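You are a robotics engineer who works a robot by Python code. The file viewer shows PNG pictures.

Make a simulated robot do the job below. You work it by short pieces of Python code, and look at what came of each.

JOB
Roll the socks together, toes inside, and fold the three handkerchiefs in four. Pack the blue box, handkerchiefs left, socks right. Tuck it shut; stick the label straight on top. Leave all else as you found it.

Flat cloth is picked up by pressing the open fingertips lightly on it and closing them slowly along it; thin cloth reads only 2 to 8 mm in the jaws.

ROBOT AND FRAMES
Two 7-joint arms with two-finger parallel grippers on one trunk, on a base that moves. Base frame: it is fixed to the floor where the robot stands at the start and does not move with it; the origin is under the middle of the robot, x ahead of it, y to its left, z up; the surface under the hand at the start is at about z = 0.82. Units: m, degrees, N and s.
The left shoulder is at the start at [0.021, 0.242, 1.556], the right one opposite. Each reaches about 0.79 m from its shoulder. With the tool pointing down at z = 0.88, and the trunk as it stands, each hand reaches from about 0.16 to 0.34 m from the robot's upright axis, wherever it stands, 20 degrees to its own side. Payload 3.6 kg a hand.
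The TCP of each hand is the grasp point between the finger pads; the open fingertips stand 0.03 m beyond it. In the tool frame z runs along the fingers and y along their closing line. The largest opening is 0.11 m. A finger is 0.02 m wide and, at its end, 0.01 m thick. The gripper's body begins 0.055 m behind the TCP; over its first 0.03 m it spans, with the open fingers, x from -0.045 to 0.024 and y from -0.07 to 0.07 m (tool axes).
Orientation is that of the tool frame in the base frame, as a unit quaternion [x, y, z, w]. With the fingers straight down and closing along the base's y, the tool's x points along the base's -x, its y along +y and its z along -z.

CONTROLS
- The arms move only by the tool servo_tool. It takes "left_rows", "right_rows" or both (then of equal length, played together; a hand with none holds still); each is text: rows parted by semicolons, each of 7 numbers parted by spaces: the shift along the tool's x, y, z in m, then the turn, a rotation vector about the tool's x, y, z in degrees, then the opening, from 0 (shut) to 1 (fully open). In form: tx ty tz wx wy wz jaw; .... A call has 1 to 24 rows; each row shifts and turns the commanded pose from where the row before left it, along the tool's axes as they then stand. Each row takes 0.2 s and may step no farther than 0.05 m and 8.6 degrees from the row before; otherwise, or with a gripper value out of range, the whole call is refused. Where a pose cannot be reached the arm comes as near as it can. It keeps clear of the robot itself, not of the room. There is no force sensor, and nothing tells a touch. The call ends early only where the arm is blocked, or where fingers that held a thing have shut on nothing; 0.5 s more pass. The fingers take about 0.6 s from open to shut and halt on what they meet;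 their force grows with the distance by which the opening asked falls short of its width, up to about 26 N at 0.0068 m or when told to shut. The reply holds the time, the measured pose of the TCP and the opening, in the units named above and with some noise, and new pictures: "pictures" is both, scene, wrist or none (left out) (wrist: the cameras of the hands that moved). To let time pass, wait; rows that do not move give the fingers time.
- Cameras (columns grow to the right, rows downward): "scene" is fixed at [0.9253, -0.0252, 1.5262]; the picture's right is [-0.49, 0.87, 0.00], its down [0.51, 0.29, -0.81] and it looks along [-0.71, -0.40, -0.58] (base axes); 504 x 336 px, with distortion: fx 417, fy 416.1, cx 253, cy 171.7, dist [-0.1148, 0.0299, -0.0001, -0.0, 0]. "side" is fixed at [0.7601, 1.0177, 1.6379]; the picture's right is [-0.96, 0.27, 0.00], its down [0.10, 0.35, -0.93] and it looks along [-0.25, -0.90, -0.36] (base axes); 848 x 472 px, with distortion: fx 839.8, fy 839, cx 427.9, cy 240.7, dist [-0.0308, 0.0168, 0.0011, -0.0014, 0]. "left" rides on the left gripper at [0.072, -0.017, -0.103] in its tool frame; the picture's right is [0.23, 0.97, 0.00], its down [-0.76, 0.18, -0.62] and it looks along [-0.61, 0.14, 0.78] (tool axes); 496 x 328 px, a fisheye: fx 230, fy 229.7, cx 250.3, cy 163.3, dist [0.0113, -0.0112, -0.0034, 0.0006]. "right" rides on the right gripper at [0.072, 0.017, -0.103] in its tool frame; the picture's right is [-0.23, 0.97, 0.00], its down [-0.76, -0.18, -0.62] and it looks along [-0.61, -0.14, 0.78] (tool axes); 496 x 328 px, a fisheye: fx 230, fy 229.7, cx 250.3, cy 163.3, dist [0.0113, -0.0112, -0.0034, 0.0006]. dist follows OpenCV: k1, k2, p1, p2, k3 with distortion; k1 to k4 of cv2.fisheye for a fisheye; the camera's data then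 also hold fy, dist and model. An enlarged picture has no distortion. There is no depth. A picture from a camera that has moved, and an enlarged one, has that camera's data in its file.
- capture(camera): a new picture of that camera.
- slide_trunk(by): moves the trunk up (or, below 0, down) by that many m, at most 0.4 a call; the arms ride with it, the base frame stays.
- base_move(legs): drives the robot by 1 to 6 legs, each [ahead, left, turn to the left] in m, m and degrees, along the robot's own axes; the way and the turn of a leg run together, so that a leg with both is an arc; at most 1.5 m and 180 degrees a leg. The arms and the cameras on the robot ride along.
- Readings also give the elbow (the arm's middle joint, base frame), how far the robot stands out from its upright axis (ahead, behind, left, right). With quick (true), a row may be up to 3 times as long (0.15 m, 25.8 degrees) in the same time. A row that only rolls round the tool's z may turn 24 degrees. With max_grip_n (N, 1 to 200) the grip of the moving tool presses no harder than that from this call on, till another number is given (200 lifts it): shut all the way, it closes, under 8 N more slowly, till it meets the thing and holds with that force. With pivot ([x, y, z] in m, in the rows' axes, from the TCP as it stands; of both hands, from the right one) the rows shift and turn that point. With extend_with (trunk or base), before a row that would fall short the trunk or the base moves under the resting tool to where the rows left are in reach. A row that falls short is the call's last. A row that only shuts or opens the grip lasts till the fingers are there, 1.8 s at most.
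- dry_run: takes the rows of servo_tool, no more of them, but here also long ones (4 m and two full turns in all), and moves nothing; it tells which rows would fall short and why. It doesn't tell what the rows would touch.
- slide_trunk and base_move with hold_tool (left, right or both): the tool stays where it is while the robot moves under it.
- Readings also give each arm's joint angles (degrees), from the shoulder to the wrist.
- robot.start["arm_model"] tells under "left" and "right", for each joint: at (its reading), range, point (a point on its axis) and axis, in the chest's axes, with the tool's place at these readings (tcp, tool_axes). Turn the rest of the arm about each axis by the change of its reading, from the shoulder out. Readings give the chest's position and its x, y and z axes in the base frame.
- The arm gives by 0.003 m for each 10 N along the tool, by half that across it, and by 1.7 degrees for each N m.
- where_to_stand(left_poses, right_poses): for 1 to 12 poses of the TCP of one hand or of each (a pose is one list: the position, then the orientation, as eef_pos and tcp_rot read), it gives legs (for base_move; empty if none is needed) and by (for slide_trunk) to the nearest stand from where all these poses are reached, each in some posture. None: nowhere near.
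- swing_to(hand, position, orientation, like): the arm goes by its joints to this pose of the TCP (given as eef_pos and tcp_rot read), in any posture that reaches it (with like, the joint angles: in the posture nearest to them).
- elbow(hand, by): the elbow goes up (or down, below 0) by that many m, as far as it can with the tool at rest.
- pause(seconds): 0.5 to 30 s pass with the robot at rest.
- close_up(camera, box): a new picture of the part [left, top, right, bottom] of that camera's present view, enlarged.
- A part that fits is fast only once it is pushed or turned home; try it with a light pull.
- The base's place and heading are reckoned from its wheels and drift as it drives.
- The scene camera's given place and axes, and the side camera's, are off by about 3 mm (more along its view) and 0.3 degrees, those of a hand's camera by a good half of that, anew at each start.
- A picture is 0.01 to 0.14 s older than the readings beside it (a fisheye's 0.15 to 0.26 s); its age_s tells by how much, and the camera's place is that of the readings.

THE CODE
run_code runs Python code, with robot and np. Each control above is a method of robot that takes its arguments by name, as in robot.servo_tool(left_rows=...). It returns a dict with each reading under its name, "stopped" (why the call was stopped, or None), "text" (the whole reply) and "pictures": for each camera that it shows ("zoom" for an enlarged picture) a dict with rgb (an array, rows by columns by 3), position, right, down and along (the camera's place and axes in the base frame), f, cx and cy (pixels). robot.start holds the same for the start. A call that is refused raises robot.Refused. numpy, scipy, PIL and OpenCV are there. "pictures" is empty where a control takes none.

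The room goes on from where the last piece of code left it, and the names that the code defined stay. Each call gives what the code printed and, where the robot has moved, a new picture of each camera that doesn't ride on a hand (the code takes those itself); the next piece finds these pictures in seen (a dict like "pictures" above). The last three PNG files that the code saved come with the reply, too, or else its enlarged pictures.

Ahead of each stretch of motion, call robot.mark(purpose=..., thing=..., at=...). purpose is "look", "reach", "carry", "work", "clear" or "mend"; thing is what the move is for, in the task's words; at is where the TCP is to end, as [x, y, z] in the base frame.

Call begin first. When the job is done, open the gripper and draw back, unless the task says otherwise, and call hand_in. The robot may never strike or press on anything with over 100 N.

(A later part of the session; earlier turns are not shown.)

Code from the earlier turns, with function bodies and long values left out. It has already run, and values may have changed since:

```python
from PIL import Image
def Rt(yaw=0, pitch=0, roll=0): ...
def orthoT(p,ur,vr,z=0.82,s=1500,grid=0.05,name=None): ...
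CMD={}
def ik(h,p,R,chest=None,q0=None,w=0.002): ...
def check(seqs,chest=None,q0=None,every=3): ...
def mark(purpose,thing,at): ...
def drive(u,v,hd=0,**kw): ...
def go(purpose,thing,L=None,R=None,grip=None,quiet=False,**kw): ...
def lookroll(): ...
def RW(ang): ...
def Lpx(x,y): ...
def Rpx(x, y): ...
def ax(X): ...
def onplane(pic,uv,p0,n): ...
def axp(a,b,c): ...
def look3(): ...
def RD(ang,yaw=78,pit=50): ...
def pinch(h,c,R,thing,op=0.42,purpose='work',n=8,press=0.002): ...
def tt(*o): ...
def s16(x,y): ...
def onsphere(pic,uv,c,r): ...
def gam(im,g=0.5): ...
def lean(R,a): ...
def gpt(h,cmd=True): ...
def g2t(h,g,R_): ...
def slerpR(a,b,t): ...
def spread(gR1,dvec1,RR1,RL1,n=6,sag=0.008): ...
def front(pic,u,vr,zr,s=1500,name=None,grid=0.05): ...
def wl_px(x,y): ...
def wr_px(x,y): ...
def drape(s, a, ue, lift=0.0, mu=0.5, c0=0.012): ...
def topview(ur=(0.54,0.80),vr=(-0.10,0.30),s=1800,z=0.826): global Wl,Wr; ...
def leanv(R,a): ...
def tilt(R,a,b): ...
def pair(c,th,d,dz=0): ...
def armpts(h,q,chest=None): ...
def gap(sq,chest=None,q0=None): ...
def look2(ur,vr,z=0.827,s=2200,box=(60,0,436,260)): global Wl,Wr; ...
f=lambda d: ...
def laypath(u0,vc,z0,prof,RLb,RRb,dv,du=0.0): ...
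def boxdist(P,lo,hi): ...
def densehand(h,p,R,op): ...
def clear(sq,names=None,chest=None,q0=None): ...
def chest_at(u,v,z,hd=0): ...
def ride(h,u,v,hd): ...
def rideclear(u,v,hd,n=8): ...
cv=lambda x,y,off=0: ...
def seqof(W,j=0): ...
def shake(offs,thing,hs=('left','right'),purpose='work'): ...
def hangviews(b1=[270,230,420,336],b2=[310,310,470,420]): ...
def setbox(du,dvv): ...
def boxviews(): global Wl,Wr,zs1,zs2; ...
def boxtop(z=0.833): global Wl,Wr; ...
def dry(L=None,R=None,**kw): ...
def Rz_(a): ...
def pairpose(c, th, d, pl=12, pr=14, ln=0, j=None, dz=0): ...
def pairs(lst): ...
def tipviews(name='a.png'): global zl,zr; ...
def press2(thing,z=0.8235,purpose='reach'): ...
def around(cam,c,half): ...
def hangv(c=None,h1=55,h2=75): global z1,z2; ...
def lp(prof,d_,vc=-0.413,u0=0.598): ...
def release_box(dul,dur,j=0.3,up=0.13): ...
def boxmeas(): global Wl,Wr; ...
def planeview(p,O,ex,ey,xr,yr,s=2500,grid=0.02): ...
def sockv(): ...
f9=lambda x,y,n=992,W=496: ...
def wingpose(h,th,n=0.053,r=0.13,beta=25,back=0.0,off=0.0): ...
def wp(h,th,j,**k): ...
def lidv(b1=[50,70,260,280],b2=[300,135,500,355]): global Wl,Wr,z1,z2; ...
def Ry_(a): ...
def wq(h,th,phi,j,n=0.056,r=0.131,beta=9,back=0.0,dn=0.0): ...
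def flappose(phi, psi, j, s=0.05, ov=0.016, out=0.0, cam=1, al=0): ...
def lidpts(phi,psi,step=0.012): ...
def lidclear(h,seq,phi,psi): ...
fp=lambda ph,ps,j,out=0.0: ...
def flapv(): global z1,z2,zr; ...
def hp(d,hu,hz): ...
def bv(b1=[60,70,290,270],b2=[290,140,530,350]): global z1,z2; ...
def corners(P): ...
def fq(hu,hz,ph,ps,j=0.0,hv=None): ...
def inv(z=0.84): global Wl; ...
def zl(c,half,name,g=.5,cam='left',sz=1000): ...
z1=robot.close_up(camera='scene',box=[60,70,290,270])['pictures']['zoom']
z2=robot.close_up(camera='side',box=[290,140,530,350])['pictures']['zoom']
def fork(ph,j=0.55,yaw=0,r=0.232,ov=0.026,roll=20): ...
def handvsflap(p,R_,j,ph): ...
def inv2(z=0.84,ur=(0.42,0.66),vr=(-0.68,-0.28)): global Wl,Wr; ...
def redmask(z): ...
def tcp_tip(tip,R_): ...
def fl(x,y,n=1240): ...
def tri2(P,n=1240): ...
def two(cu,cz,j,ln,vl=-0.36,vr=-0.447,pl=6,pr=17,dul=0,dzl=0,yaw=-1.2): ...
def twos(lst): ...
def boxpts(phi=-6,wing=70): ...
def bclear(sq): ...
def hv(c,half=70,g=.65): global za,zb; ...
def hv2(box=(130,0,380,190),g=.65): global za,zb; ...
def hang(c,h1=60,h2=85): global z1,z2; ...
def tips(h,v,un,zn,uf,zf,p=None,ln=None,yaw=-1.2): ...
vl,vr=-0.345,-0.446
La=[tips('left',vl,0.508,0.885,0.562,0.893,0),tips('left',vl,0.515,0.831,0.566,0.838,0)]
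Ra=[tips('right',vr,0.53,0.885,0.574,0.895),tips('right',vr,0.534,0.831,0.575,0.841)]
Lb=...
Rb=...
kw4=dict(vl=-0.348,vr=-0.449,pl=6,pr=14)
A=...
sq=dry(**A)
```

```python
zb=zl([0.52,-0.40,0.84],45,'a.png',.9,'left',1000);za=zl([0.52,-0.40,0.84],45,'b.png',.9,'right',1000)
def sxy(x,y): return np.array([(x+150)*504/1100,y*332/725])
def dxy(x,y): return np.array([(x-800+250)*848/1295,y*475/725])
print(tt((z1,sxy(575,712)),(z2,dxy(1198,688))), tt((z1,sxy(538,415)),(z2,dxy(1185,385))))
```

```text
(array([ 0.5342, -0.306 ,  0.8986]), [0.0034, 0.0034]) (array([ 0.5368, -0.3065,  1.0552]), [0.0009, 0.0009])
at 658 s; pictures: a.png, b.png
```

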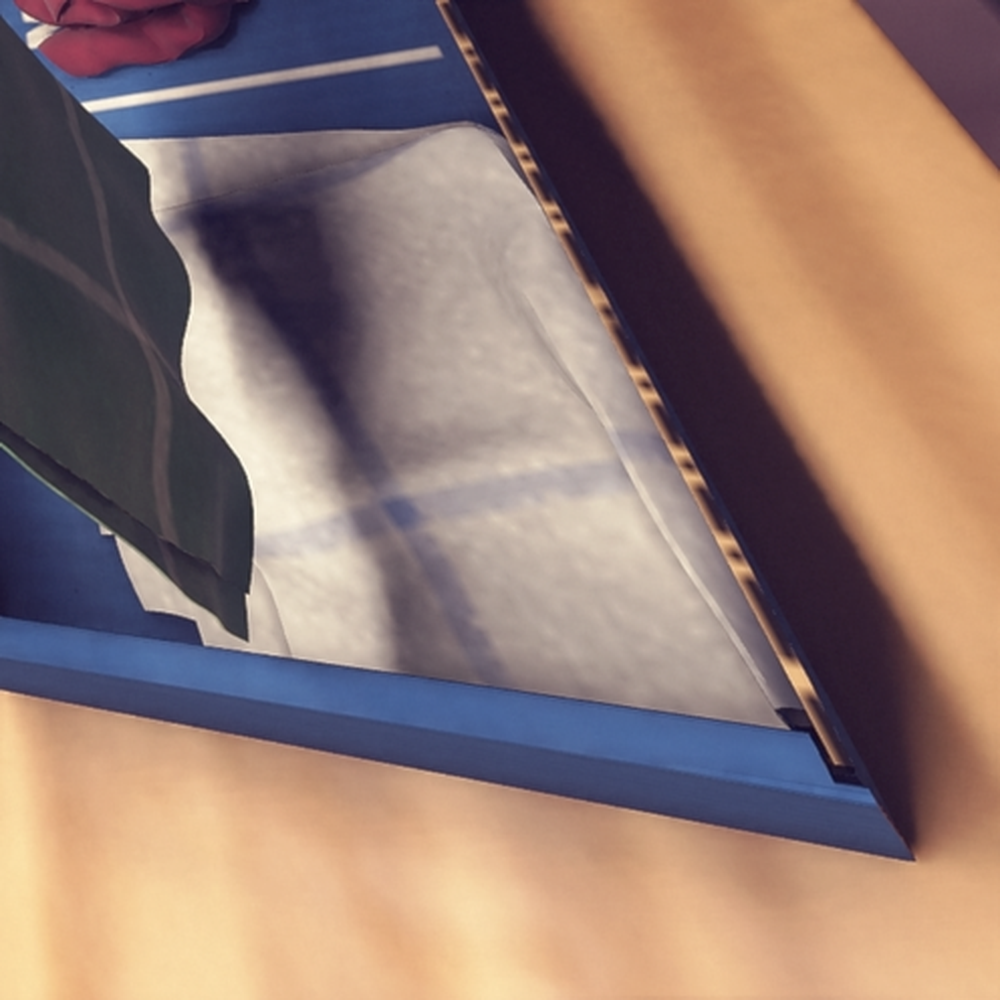

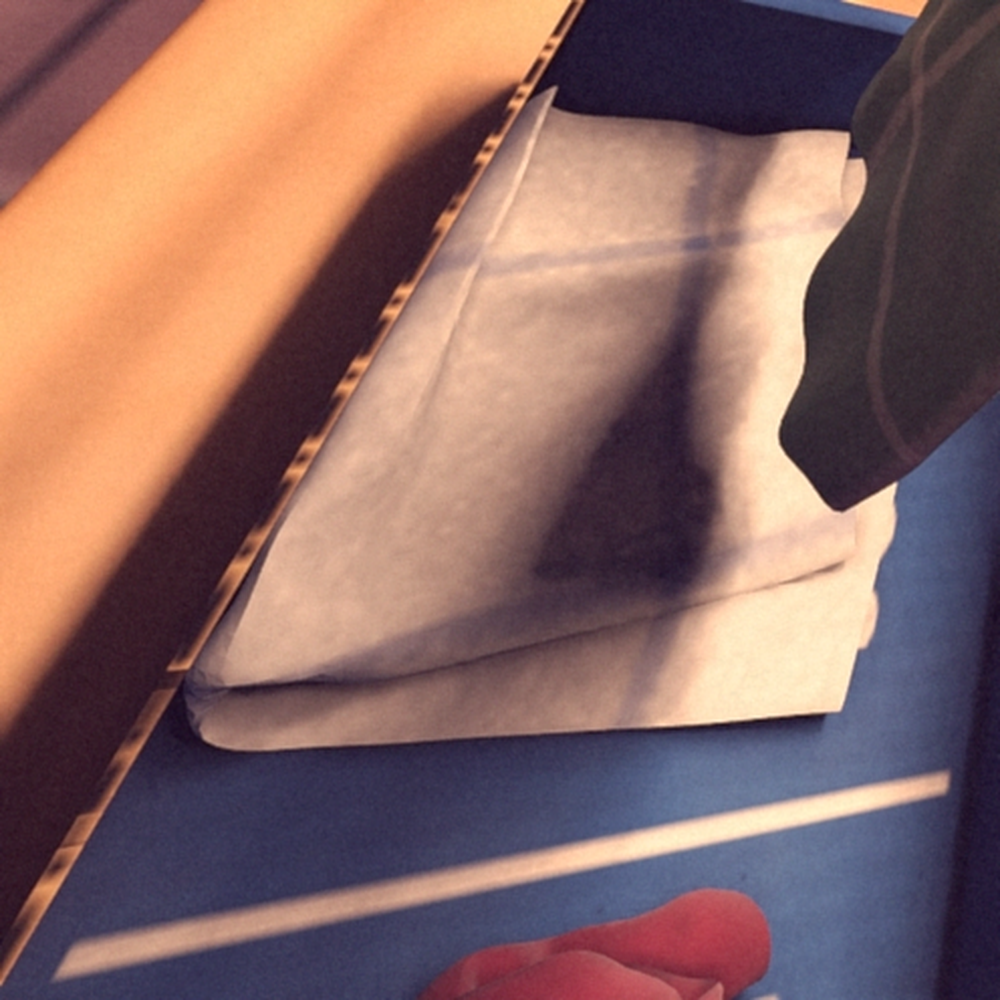

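```python
kT=dict(vl=-0.097,vr=-0.198,pl=6,pr=14,yaw=0);kB=dict(vl=-0.345,vr=-0.45,pl=2,pr=14)
T_=[(0.555,1.125,0,40,kT),(0.41,0.97,0,12,kT),(0.545,0.838,0,10,kT),(0.41,0.826,0.4,0,kT),(0.54,0.832,0.4,8,kB),(0.60,1.13,0,45,kB),(0.47,0.98,0,15,kB),(0.60,0.845,0,30,kB)]
for bv_,cz in[(-0.27,1.397),(-0.27,1.437),(-0.24,1.397),(-0.30,1.397)]:
    ch=chest_at(0.135,bv_,cz);out=[]
    for a in T_:
        l,r=two(*a[:4],**a[4]);ql,el_,_=ik('left',l[0],l[1],ch,[55,28,-98,83,75,-65,-9]);qr,er,_=ik('right',r[0],r[1],ch,[51,10,-89,76,66,-66,0]);out.append((round(float(el_),3),int(ql[3]),round(float(er),3),int(qr[3])))
    print(bv_,cz,out)
```

```text
-0.27 1.397 [(0.0, 136, 0.0, 112), (0.0, 132, 0.0, 108), (0.0, 82, 0.0, 55), (0.0, 99, 0.0, 76), (0.0, 43, 0.0, 80), (0.0, 100, 0.0, 129), (0.0, 95, 0.0, 125), (0.0, 45, 0.0, 80)]
-0.27 1.437 [(0.0, 132, 0.0, 109), (0.0, 125, 0.0, 102), (0.0, 72, 0.0, 40), (0.0, 89, 0.0, 64), (0.003, 19, 0.0, 69), (0.0, 96, 0.0, 125), (0.0, 90, 0.0, 118), (0.001, 19, 0.0, 70)]
-0.24 1.397 [(0.0, 135, 0.0, 117), (0.0, 130, 0.0, 113), (0.0, 81, 0.0, 62), (0.0, 98, 0.0, 81), (0.0, 29, 0.0, 80), (0.0, 94, 0.0, 129), (0.0, 89, 0.0, 125), (0.0, 32, 0.0, 80)]
-0.3 1.397 [(0.0, 137, 0.0, 106), (0.0, 132, 0.0, 103), (0.0, 83, 0.0, 47), (0.0, 99, 0.0, 70), (0.0, 52, 0.0, 79), (0.0, 105, 0.0, 128), (0.0, 101, 0.0, 124), (0.0, 54, 0.0, 80)]
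at 658 s; pictures: none, as the robot has not moved
```

```python
A=twos([(0.55,1.213,0.0,48,dict(kw4,vl=-0.325,vr=-0.426))])
sq=dry(**A)
go('mend','green handkerchief',**A,quiet=True)
mark('mend','green handkerchief',CMD['left'][0]+[0,0.08,0]);drive(0.135,-0.28,0)
kT=dict(vl=-0.092,vr=-0.193,pl=6,pr=14,yaw=0);kM=dict(vl=-0.13,vr=-0.231,pl=6,pr=14,yaw=0)
A0=twos([(0.55,1.195,0,47,kM),(0.565,1.145,0,45,kT)])
A1=twos([(0.555,1.122,0,44,kT),(0.53,1.10,0,40,kT),(0.49,1.065,0,33,kT),(0.445,1.02,0,24,kT),(0.415,0.985,0,16,kT)])
sq=dry(L=A0['L']+A1['L'],R=A0['R']+A1['R']);gap(sq);bclear(sq);check(sq,every=0)
```

```text
every row is in reach
t 661.5 stopped None base [ 0.1298 -0.2796] -0.1 chest z 1.3971
  left [ 0.5276 -0.2425  1.2328] [-9.1 48.2 84.9] open 0.0022 err mm [0. 0. 0.] 0.0 q [90.0, 24.1, -97.0, 133.6, 75.3, -116.4, 54.8] elb [0.46 0.06 1.39]
  right [ 0.5284 -0.3534  1.2323] [ 17.7  49.5 -77.2] open 0.0017 err mm [0. 0. 0.] 0.0 q [84.2, 35.9, -92.8, 139.0, 64.5, -104.7, 42.9] elb [ 0.43 -0.68  1.36]
every row is in reach
gaps arm-arm, arm-hand, hand-hand [0.056 0.058 0.04 ] [2 3 0]
left [0.143 0.155 0.18  0.197 0.21  0.21  0.203 0.204 0.213 0.226 0.227 0.222]
right [0.125 0.125 0.126 0.135 0.14  0.124 0.111 0.114 0.129 0.138 0.138 0.135]
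left worst 0.0062
right worst 0.0001
at 662 s; pictures: scene, side
```

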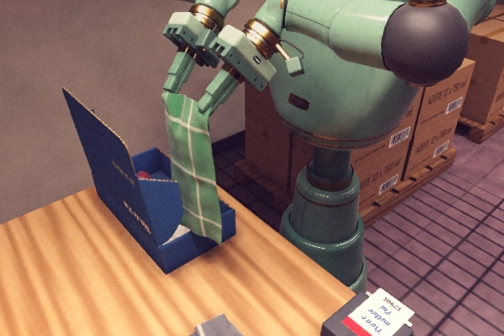

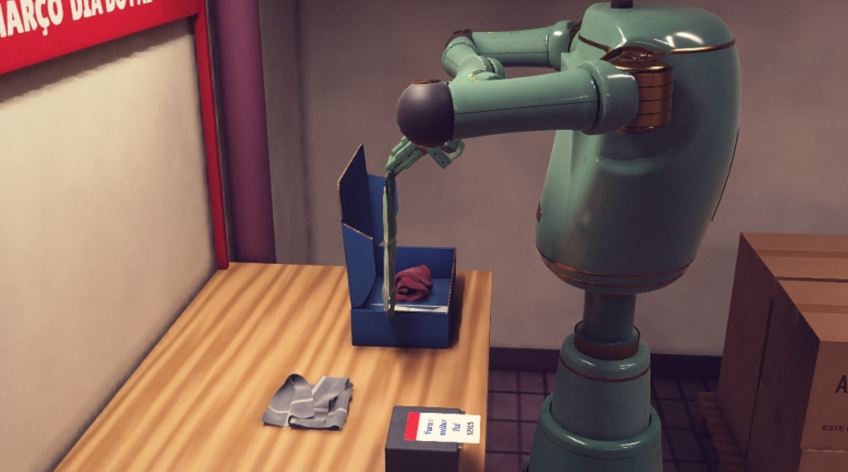

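```python
A0=twos([(0.555,1.207,0,48,kM),(0.567,1.145,0,45,kT)])
go('mend','green handkerchief',**A0,vmax=0.03)
hang([0.565,-0.14,0.93],60,75)
za=zl([0.57,-0.14,0.86],35,'a.png',.6,'right',992);zb=zl([0.57,-0.14,0.86],35,'b.png',.6,'left',992)
```

```text
t 664.5 stopped None base [ 0.1298 -0.2796] -0.1 chest z 1.3971
  left [ 0.5457 -0.0866  1.1652] [-8.7 45.2 83.9] open 0.0022 err mm [-0.2  2.3 -0.9] 0.2 q [78.9, 58.0, -99.8, 138.0, 49.5, -85.8, 25.2] elb [0.34 0.21 1.35]
  right [ 0.5455 -0.1974  1.1654] [ 19.4  47.  -76.3] open 0.0017 err mm [-0.9  2.8 -0.2] 0.3 q [77.2, 6.4, -96.7, 110.6, 59.0, -103.0, 45.0] elb [ 0.46 -0.53  1.32]
at 669 s; pictures: scene, side, c.png, a.png, b.png
```

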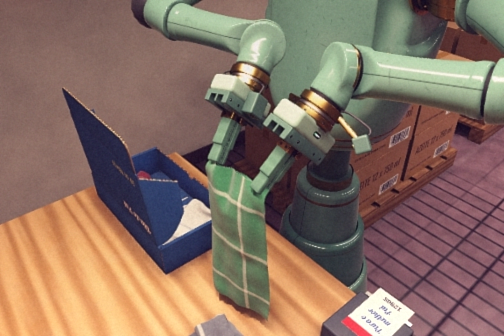

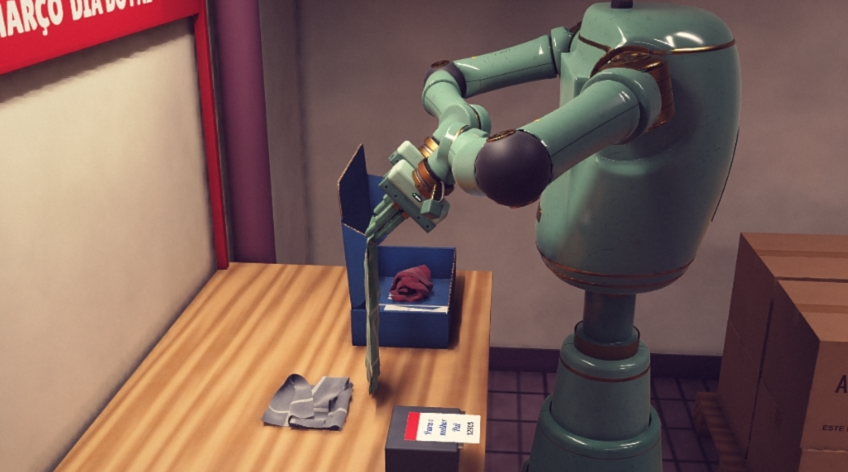

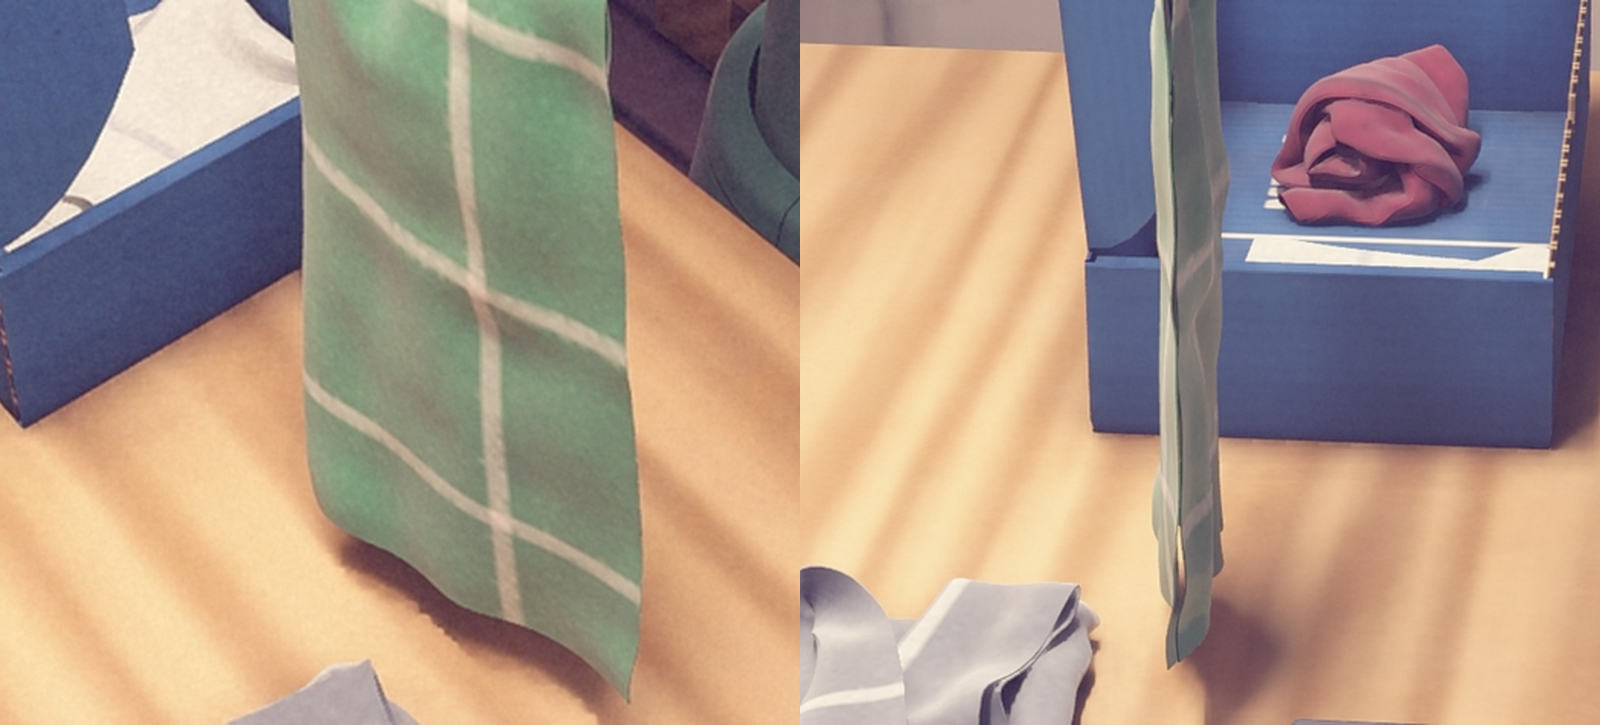

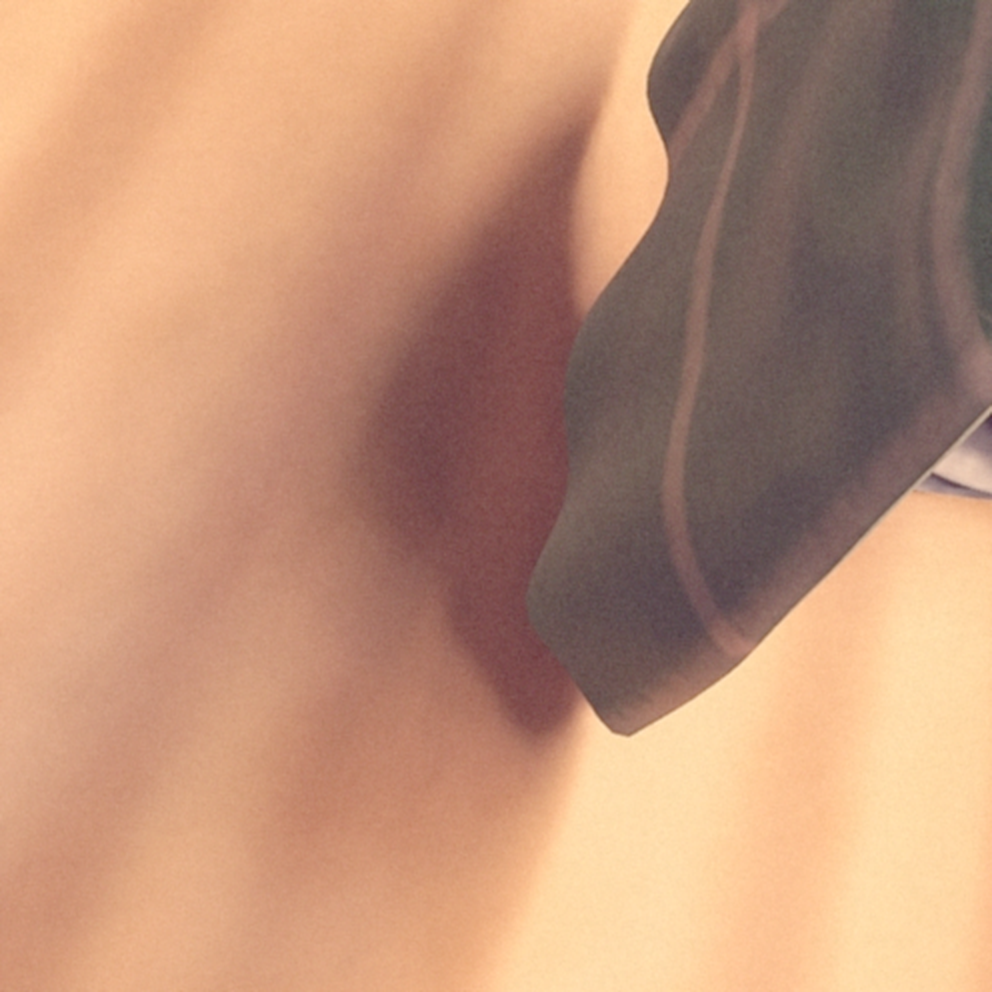

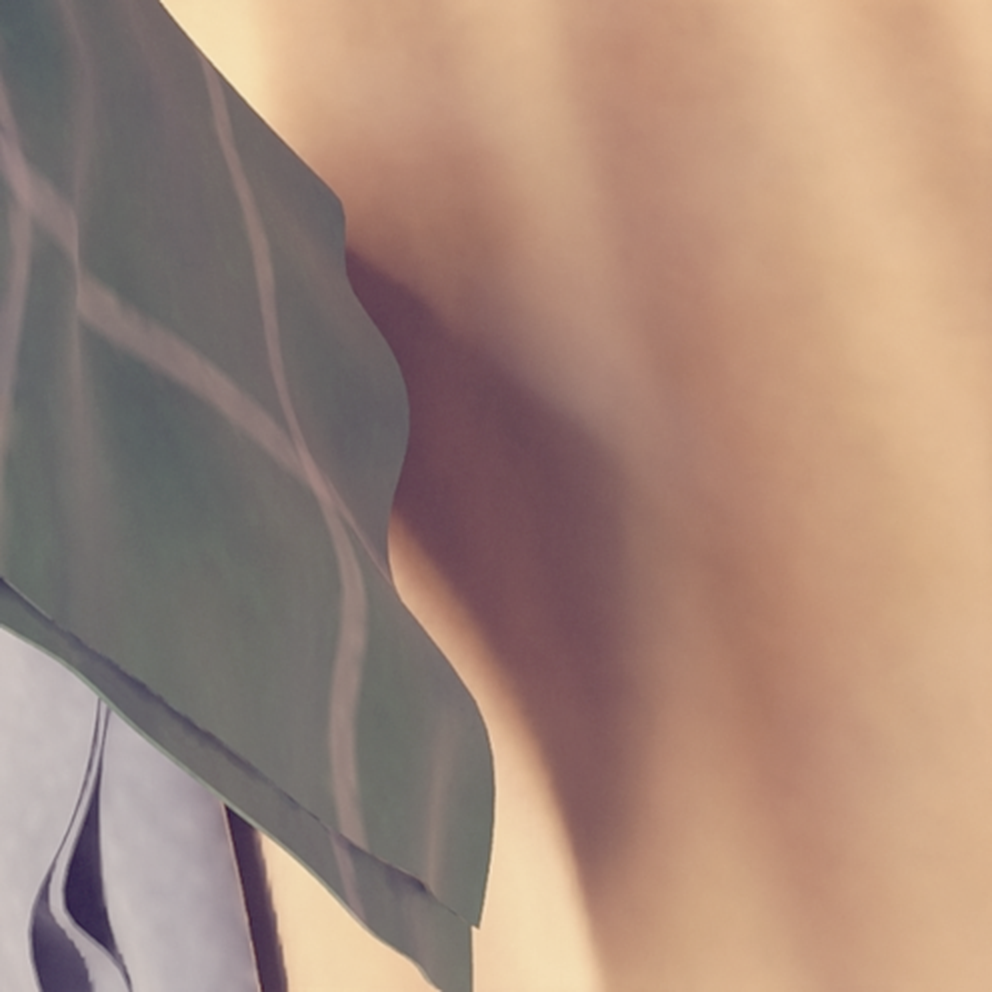

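```python
A1=twos([(0.555,1.118,0,44,kT),(0.53,1.096,0,40,kT),(0.49,1.06,0,33,kT),(0.45,1.018,0,24,kT),(0.425,0.982,0,16,kT),(0.43,0.958,0,10,kT),(0.462,0.93,0,8,kT),(0.505,0.892,0,8,kT),(0.528,0.868,0,8,kT)])
go('mend','green handkerchief',**A1,vmax=0.025)
hv2((120,0,390,210));hang([0.5,-0.14,0.85],42,50)
Image.fromarray(np.hstack([gam(orthoT(W,(0.38,0.62),(-0.26,-0.02),z=0.827,s=3000,grid=0.02),.7) for W in(zb,za)])).save('b.png')
```

```text
t 676.8 stopped None base [ 0.1298 -0.2796] -0.1 chest z 1.3971
  left [ 0.5246 -0.0873  0.897 ] [-37.7  10.1  52.5] open 0.0022 err mm [ 0.8  1.5 -0.5] 0.2 q [62.2, 38.3, -109.9, 91.7, 68.4, -54.3, -4.6] elb [0.38 0.13 1.26]
  right [ 0.5234 -0.1981  0.8975] [ 61.4  15.8 -29.7] open 0.0016 err mm [-0.5  2.1  0.7] 0.3 q [53.9, -0.8, -99.4, 64.0, 69.9, -61.5, 2.1] elb [ 0.4  -0.49  1.2 ]
at 680 s; pictures: scene, side, a.png, c.png, b.png
```

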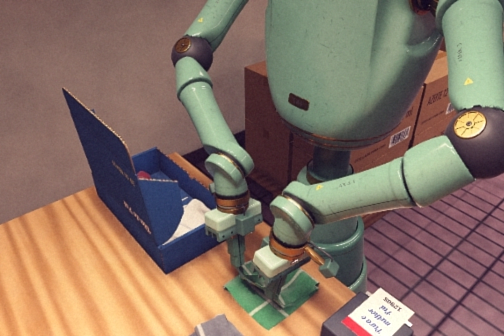

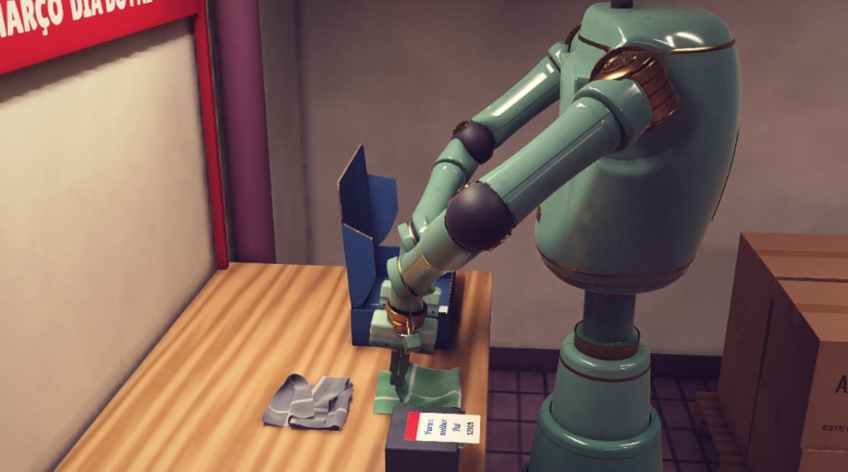

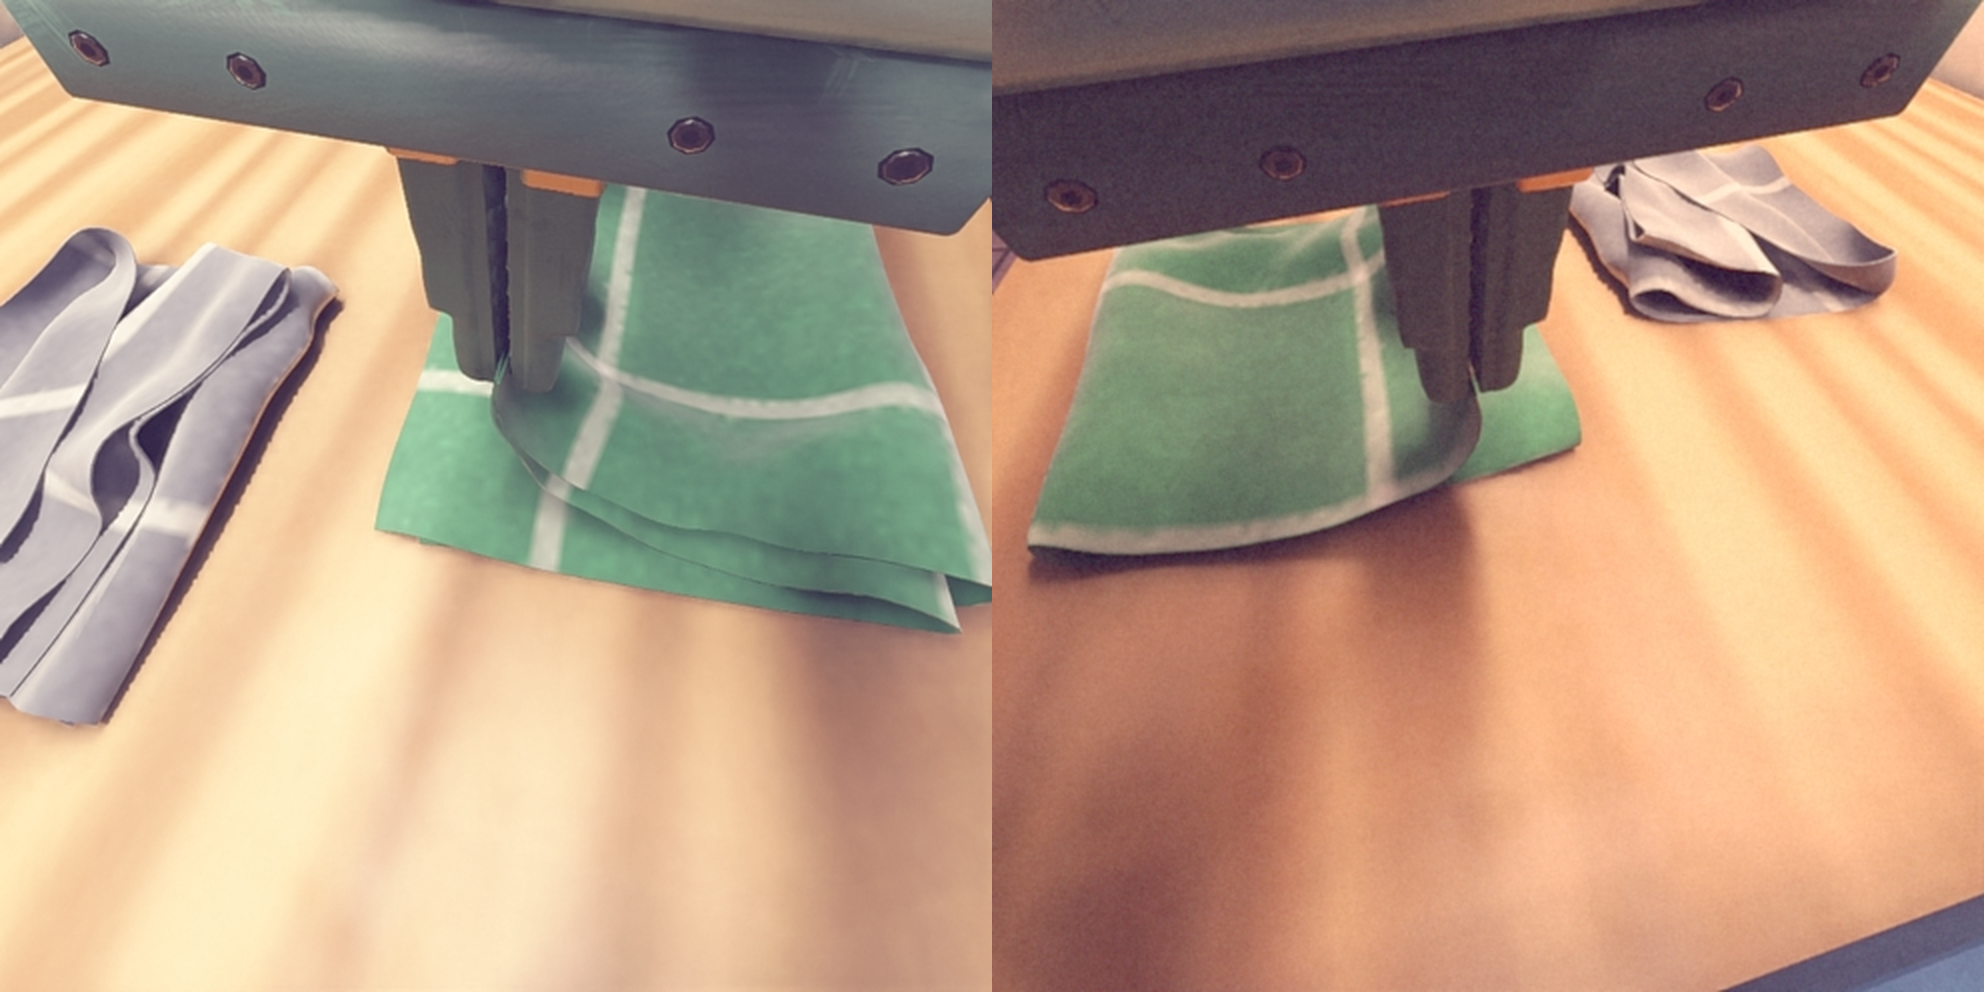

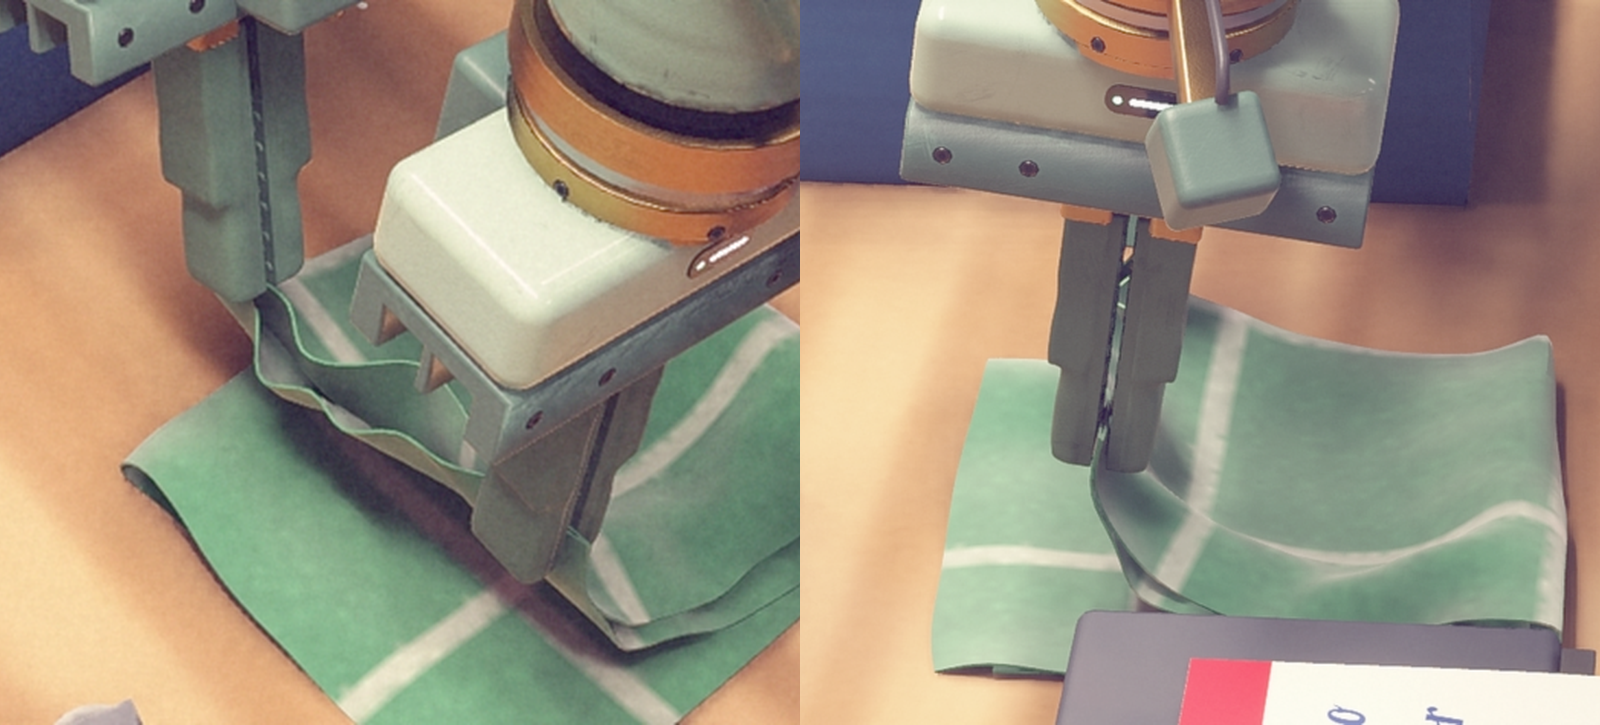

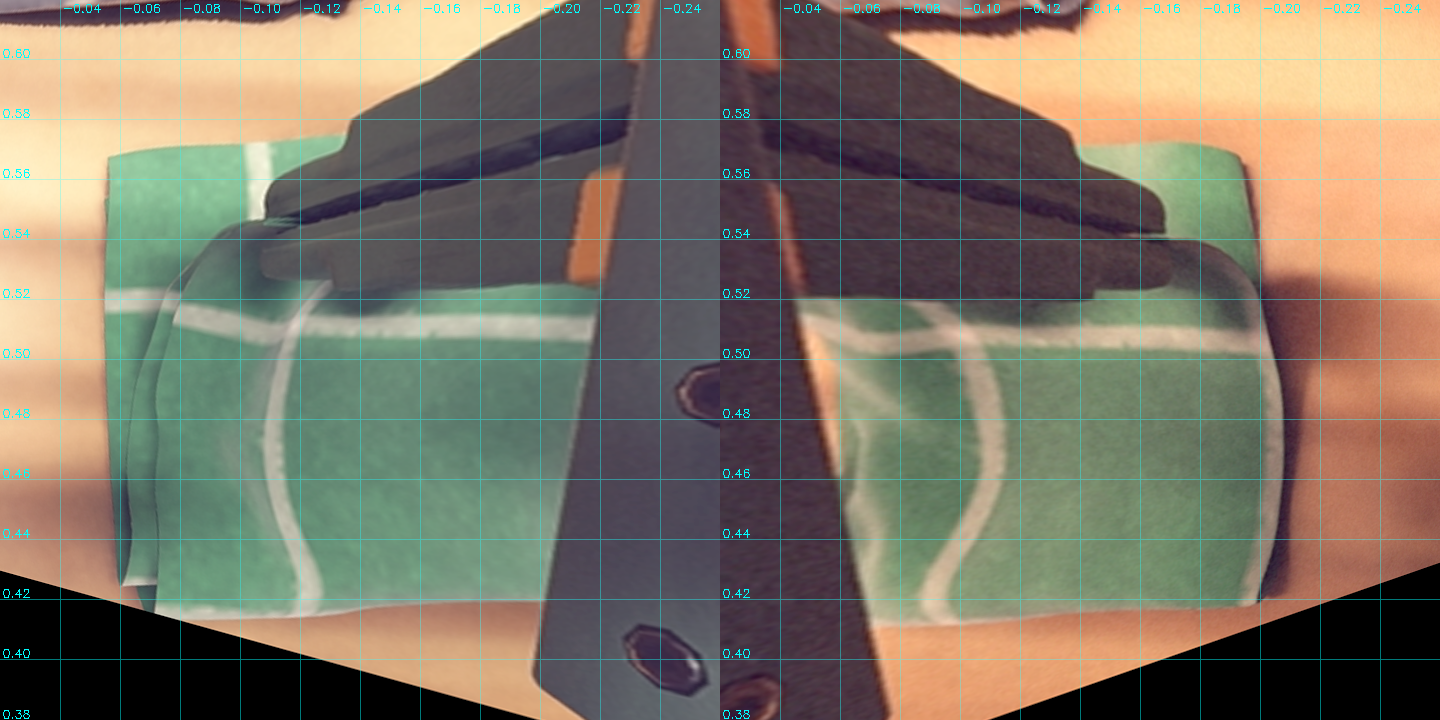

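```python
kT2=dict(vl=-0.085,vr=-0.186,pl=6,pr=14,yaw=0)
A=twos([(0.545,0.852,0,6,kT2),(0.557,0.838,0,4,kT2)])
go('mend','green handkerchief',**A,vmax=0.015,quiet=True)
A=twos([(0.565,0.839,0.25,4,kT2),(0.568,0.86,0.3,5,kT2),(0.53,0.93,0.6,6,kT2),(0.49,0.975,0.7,4,dict(kT2,vl=-0.11,vr=-0.225))])
sq=dry(**A);bclear(sq)
go('mend','green handkerchief',**A,vmax=0.025)
look2((0.38,0.62),(-0.26,-0.0),z=0.83,s=3000);hang([0.5,-0.12,0.84],36,42)
```

```text
every row is in reach
left [0.176 0.174 0.171 0.172 0.176 0.171 0.168]
right [0.027 0.021 0.027 0.049 0.049 0.043 0.042]
t 686.3 stopped None base [ 0.1298 -0.2796] -0.1 chest z 1.3978
  left [ 0.4881 -0.1052  1.0045] [-56.6   7.5  33.7] open 0.0752 err mm [ 0.2  1.7 -0.3] 0.3 q [75.4, 44.6, -111.3, 113.9, 80.6, -69.5, 7.2] elb [0.39 0.16 1.32]
  right [ 0.4873 -0.2307  1.004 ] [ 73.9  14.7 -16.5] open 0.0756 err mm [-0.7  1.5 -0. ] 0.2 q [65.1, 11.5, -98.9, 94.9, 80.3, -76.6, 20.4] elb [ 0.44 -0.56  1.26]
at 686 s; pictures: scene, side, b.png, a.png, c.png
```

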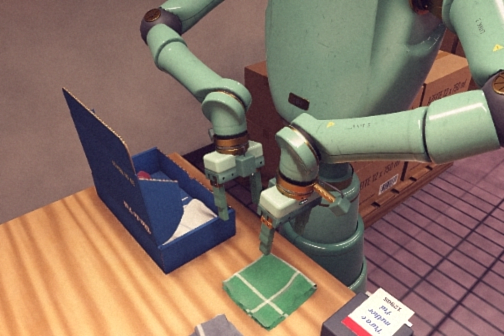

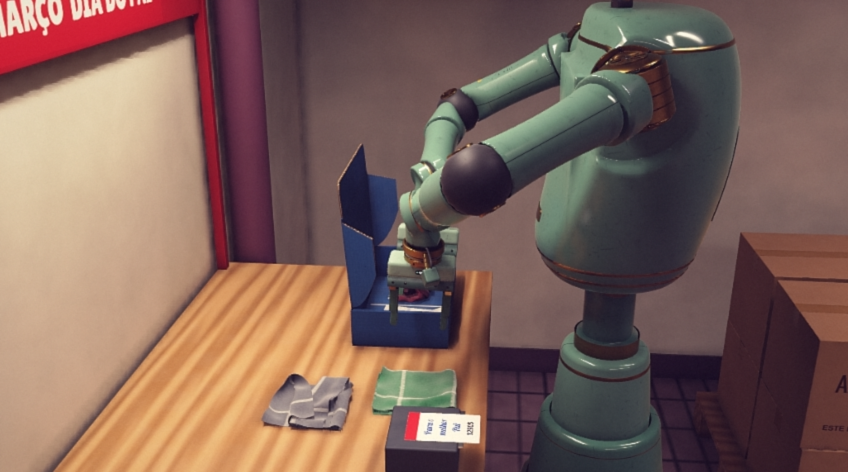

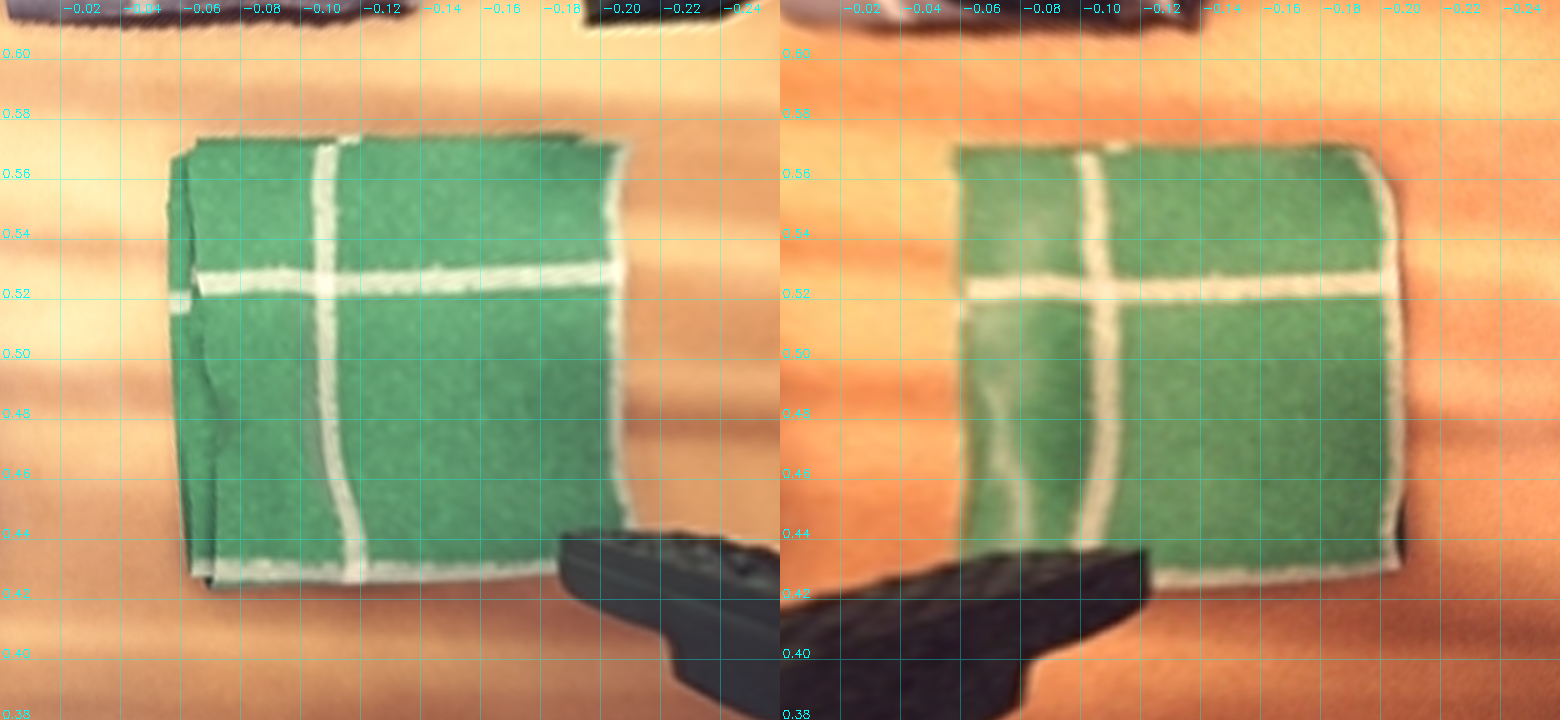

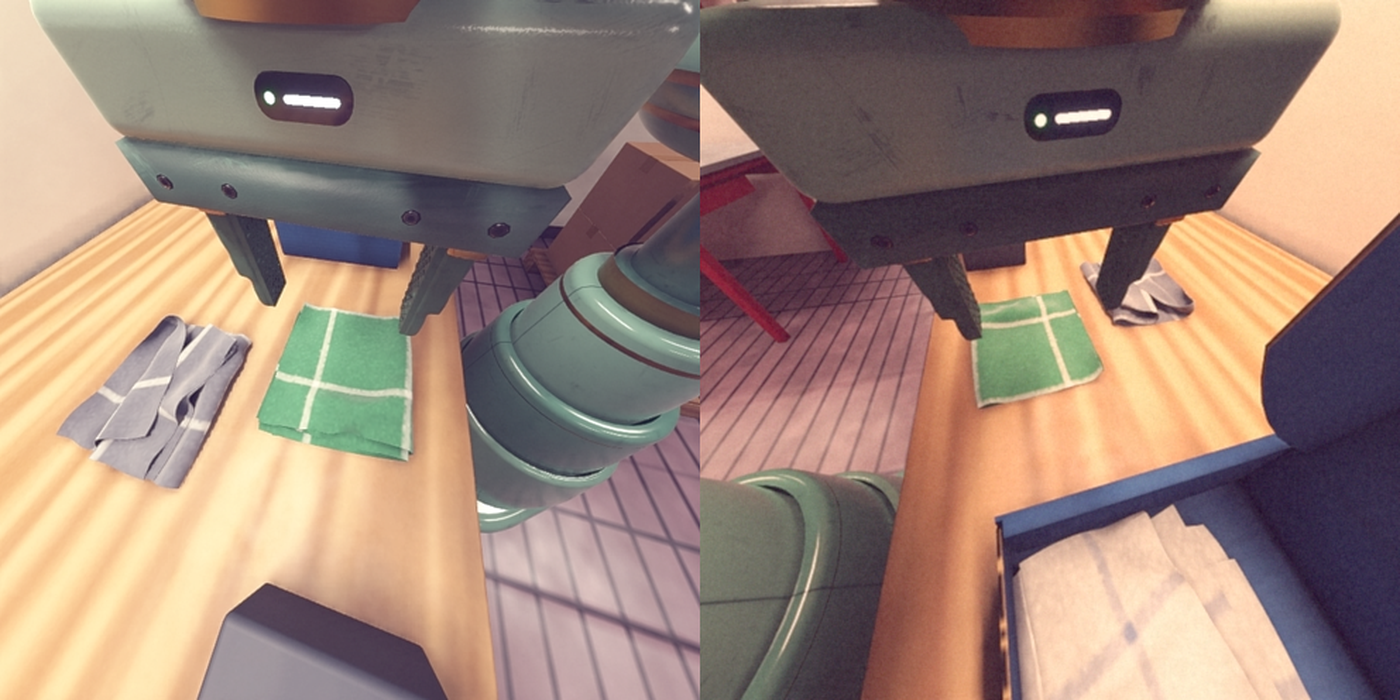

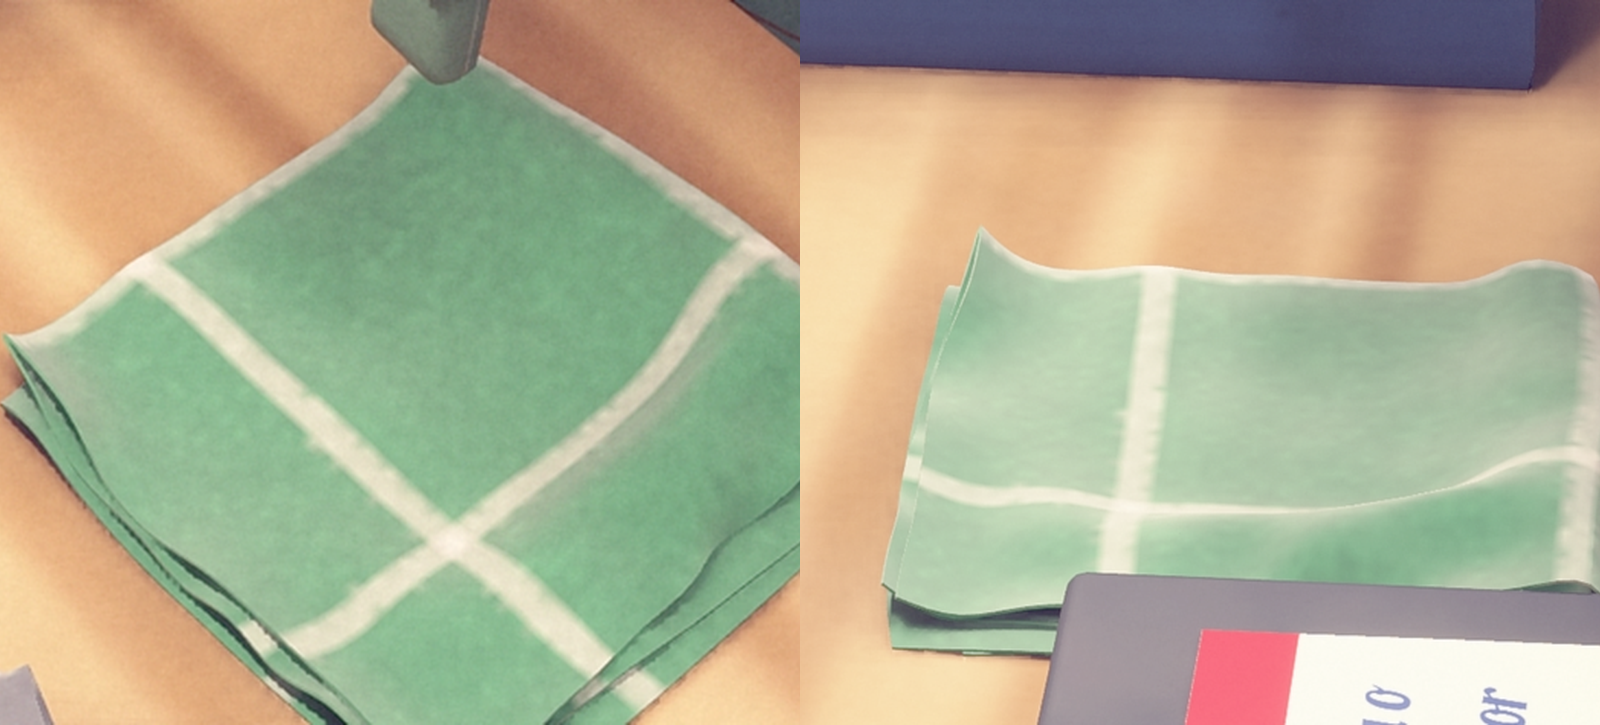

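```python
A=twos([(0.48,0.975,0.7,3,dict(vl=-0.23,vr=-0.345,pl=6,pr=14)),(0.495,0.955,0.7,3,dict(vl=-0.36,vr=-0.465,pl=4,pr=14))])
sq=dry(**A);bclear(sq);gap(sq)
go('mend','white handkerchief',**A)
inv2(0.833,(0.43,0.65),(-0.52,-0.29))
za=zl([0.55,-0.39,0.835],58,None,.9,'right',1240);zb=zl([0.55,-0.39,0.835],58,None,.9,'left',1240)
Image.fromarray(np.hstack([np.array(Image.fromarray(gam(z['rgb'],1.1)[::-1,::-1]).resize((992,992),Image.LANCZOS)) for z in(zb,za)])).save('a.png')
```

```text
every row is in reach
left [0.168 0.153 0.119 0.087 0.059 0.044 0.04  0.038 0.048]
right [0.042 0.038 0.043 0.049 0.07  0.073 0.066 0.057 0.053]
gaps arm-arm, arm-hand, hand-hand [0.055 0.057 0.041] [8 8 8]
t 688.5 stopped None base [ 0.1298 -0.2796] -0.1 chest z 1.3976
  left [ 0.4931 -0.3559  0.9851] [-55.8   5.4  35.8] open 0.0752 err mm [-0.4  1.9  0.2] 0.4 q [70.9, -1.4, -108.1, 80.8, 90.3, -78.1, 20.6] elb [ 0.45 -0.07  1.28]
  right [ 0.4933 -0.4711  0.9842] [ 77.1  14.4 -12.2] open 0.0756 err mm [-0.1  1.1  0.1] 0.2 q [64.2, 50.7, -100.4, 109.4, 81.6, -62.5, -7.9] elb [ 0.35 -0.75  1.29]
at 689 s; pictures: scene, side, c.png, b.png, a.png
```

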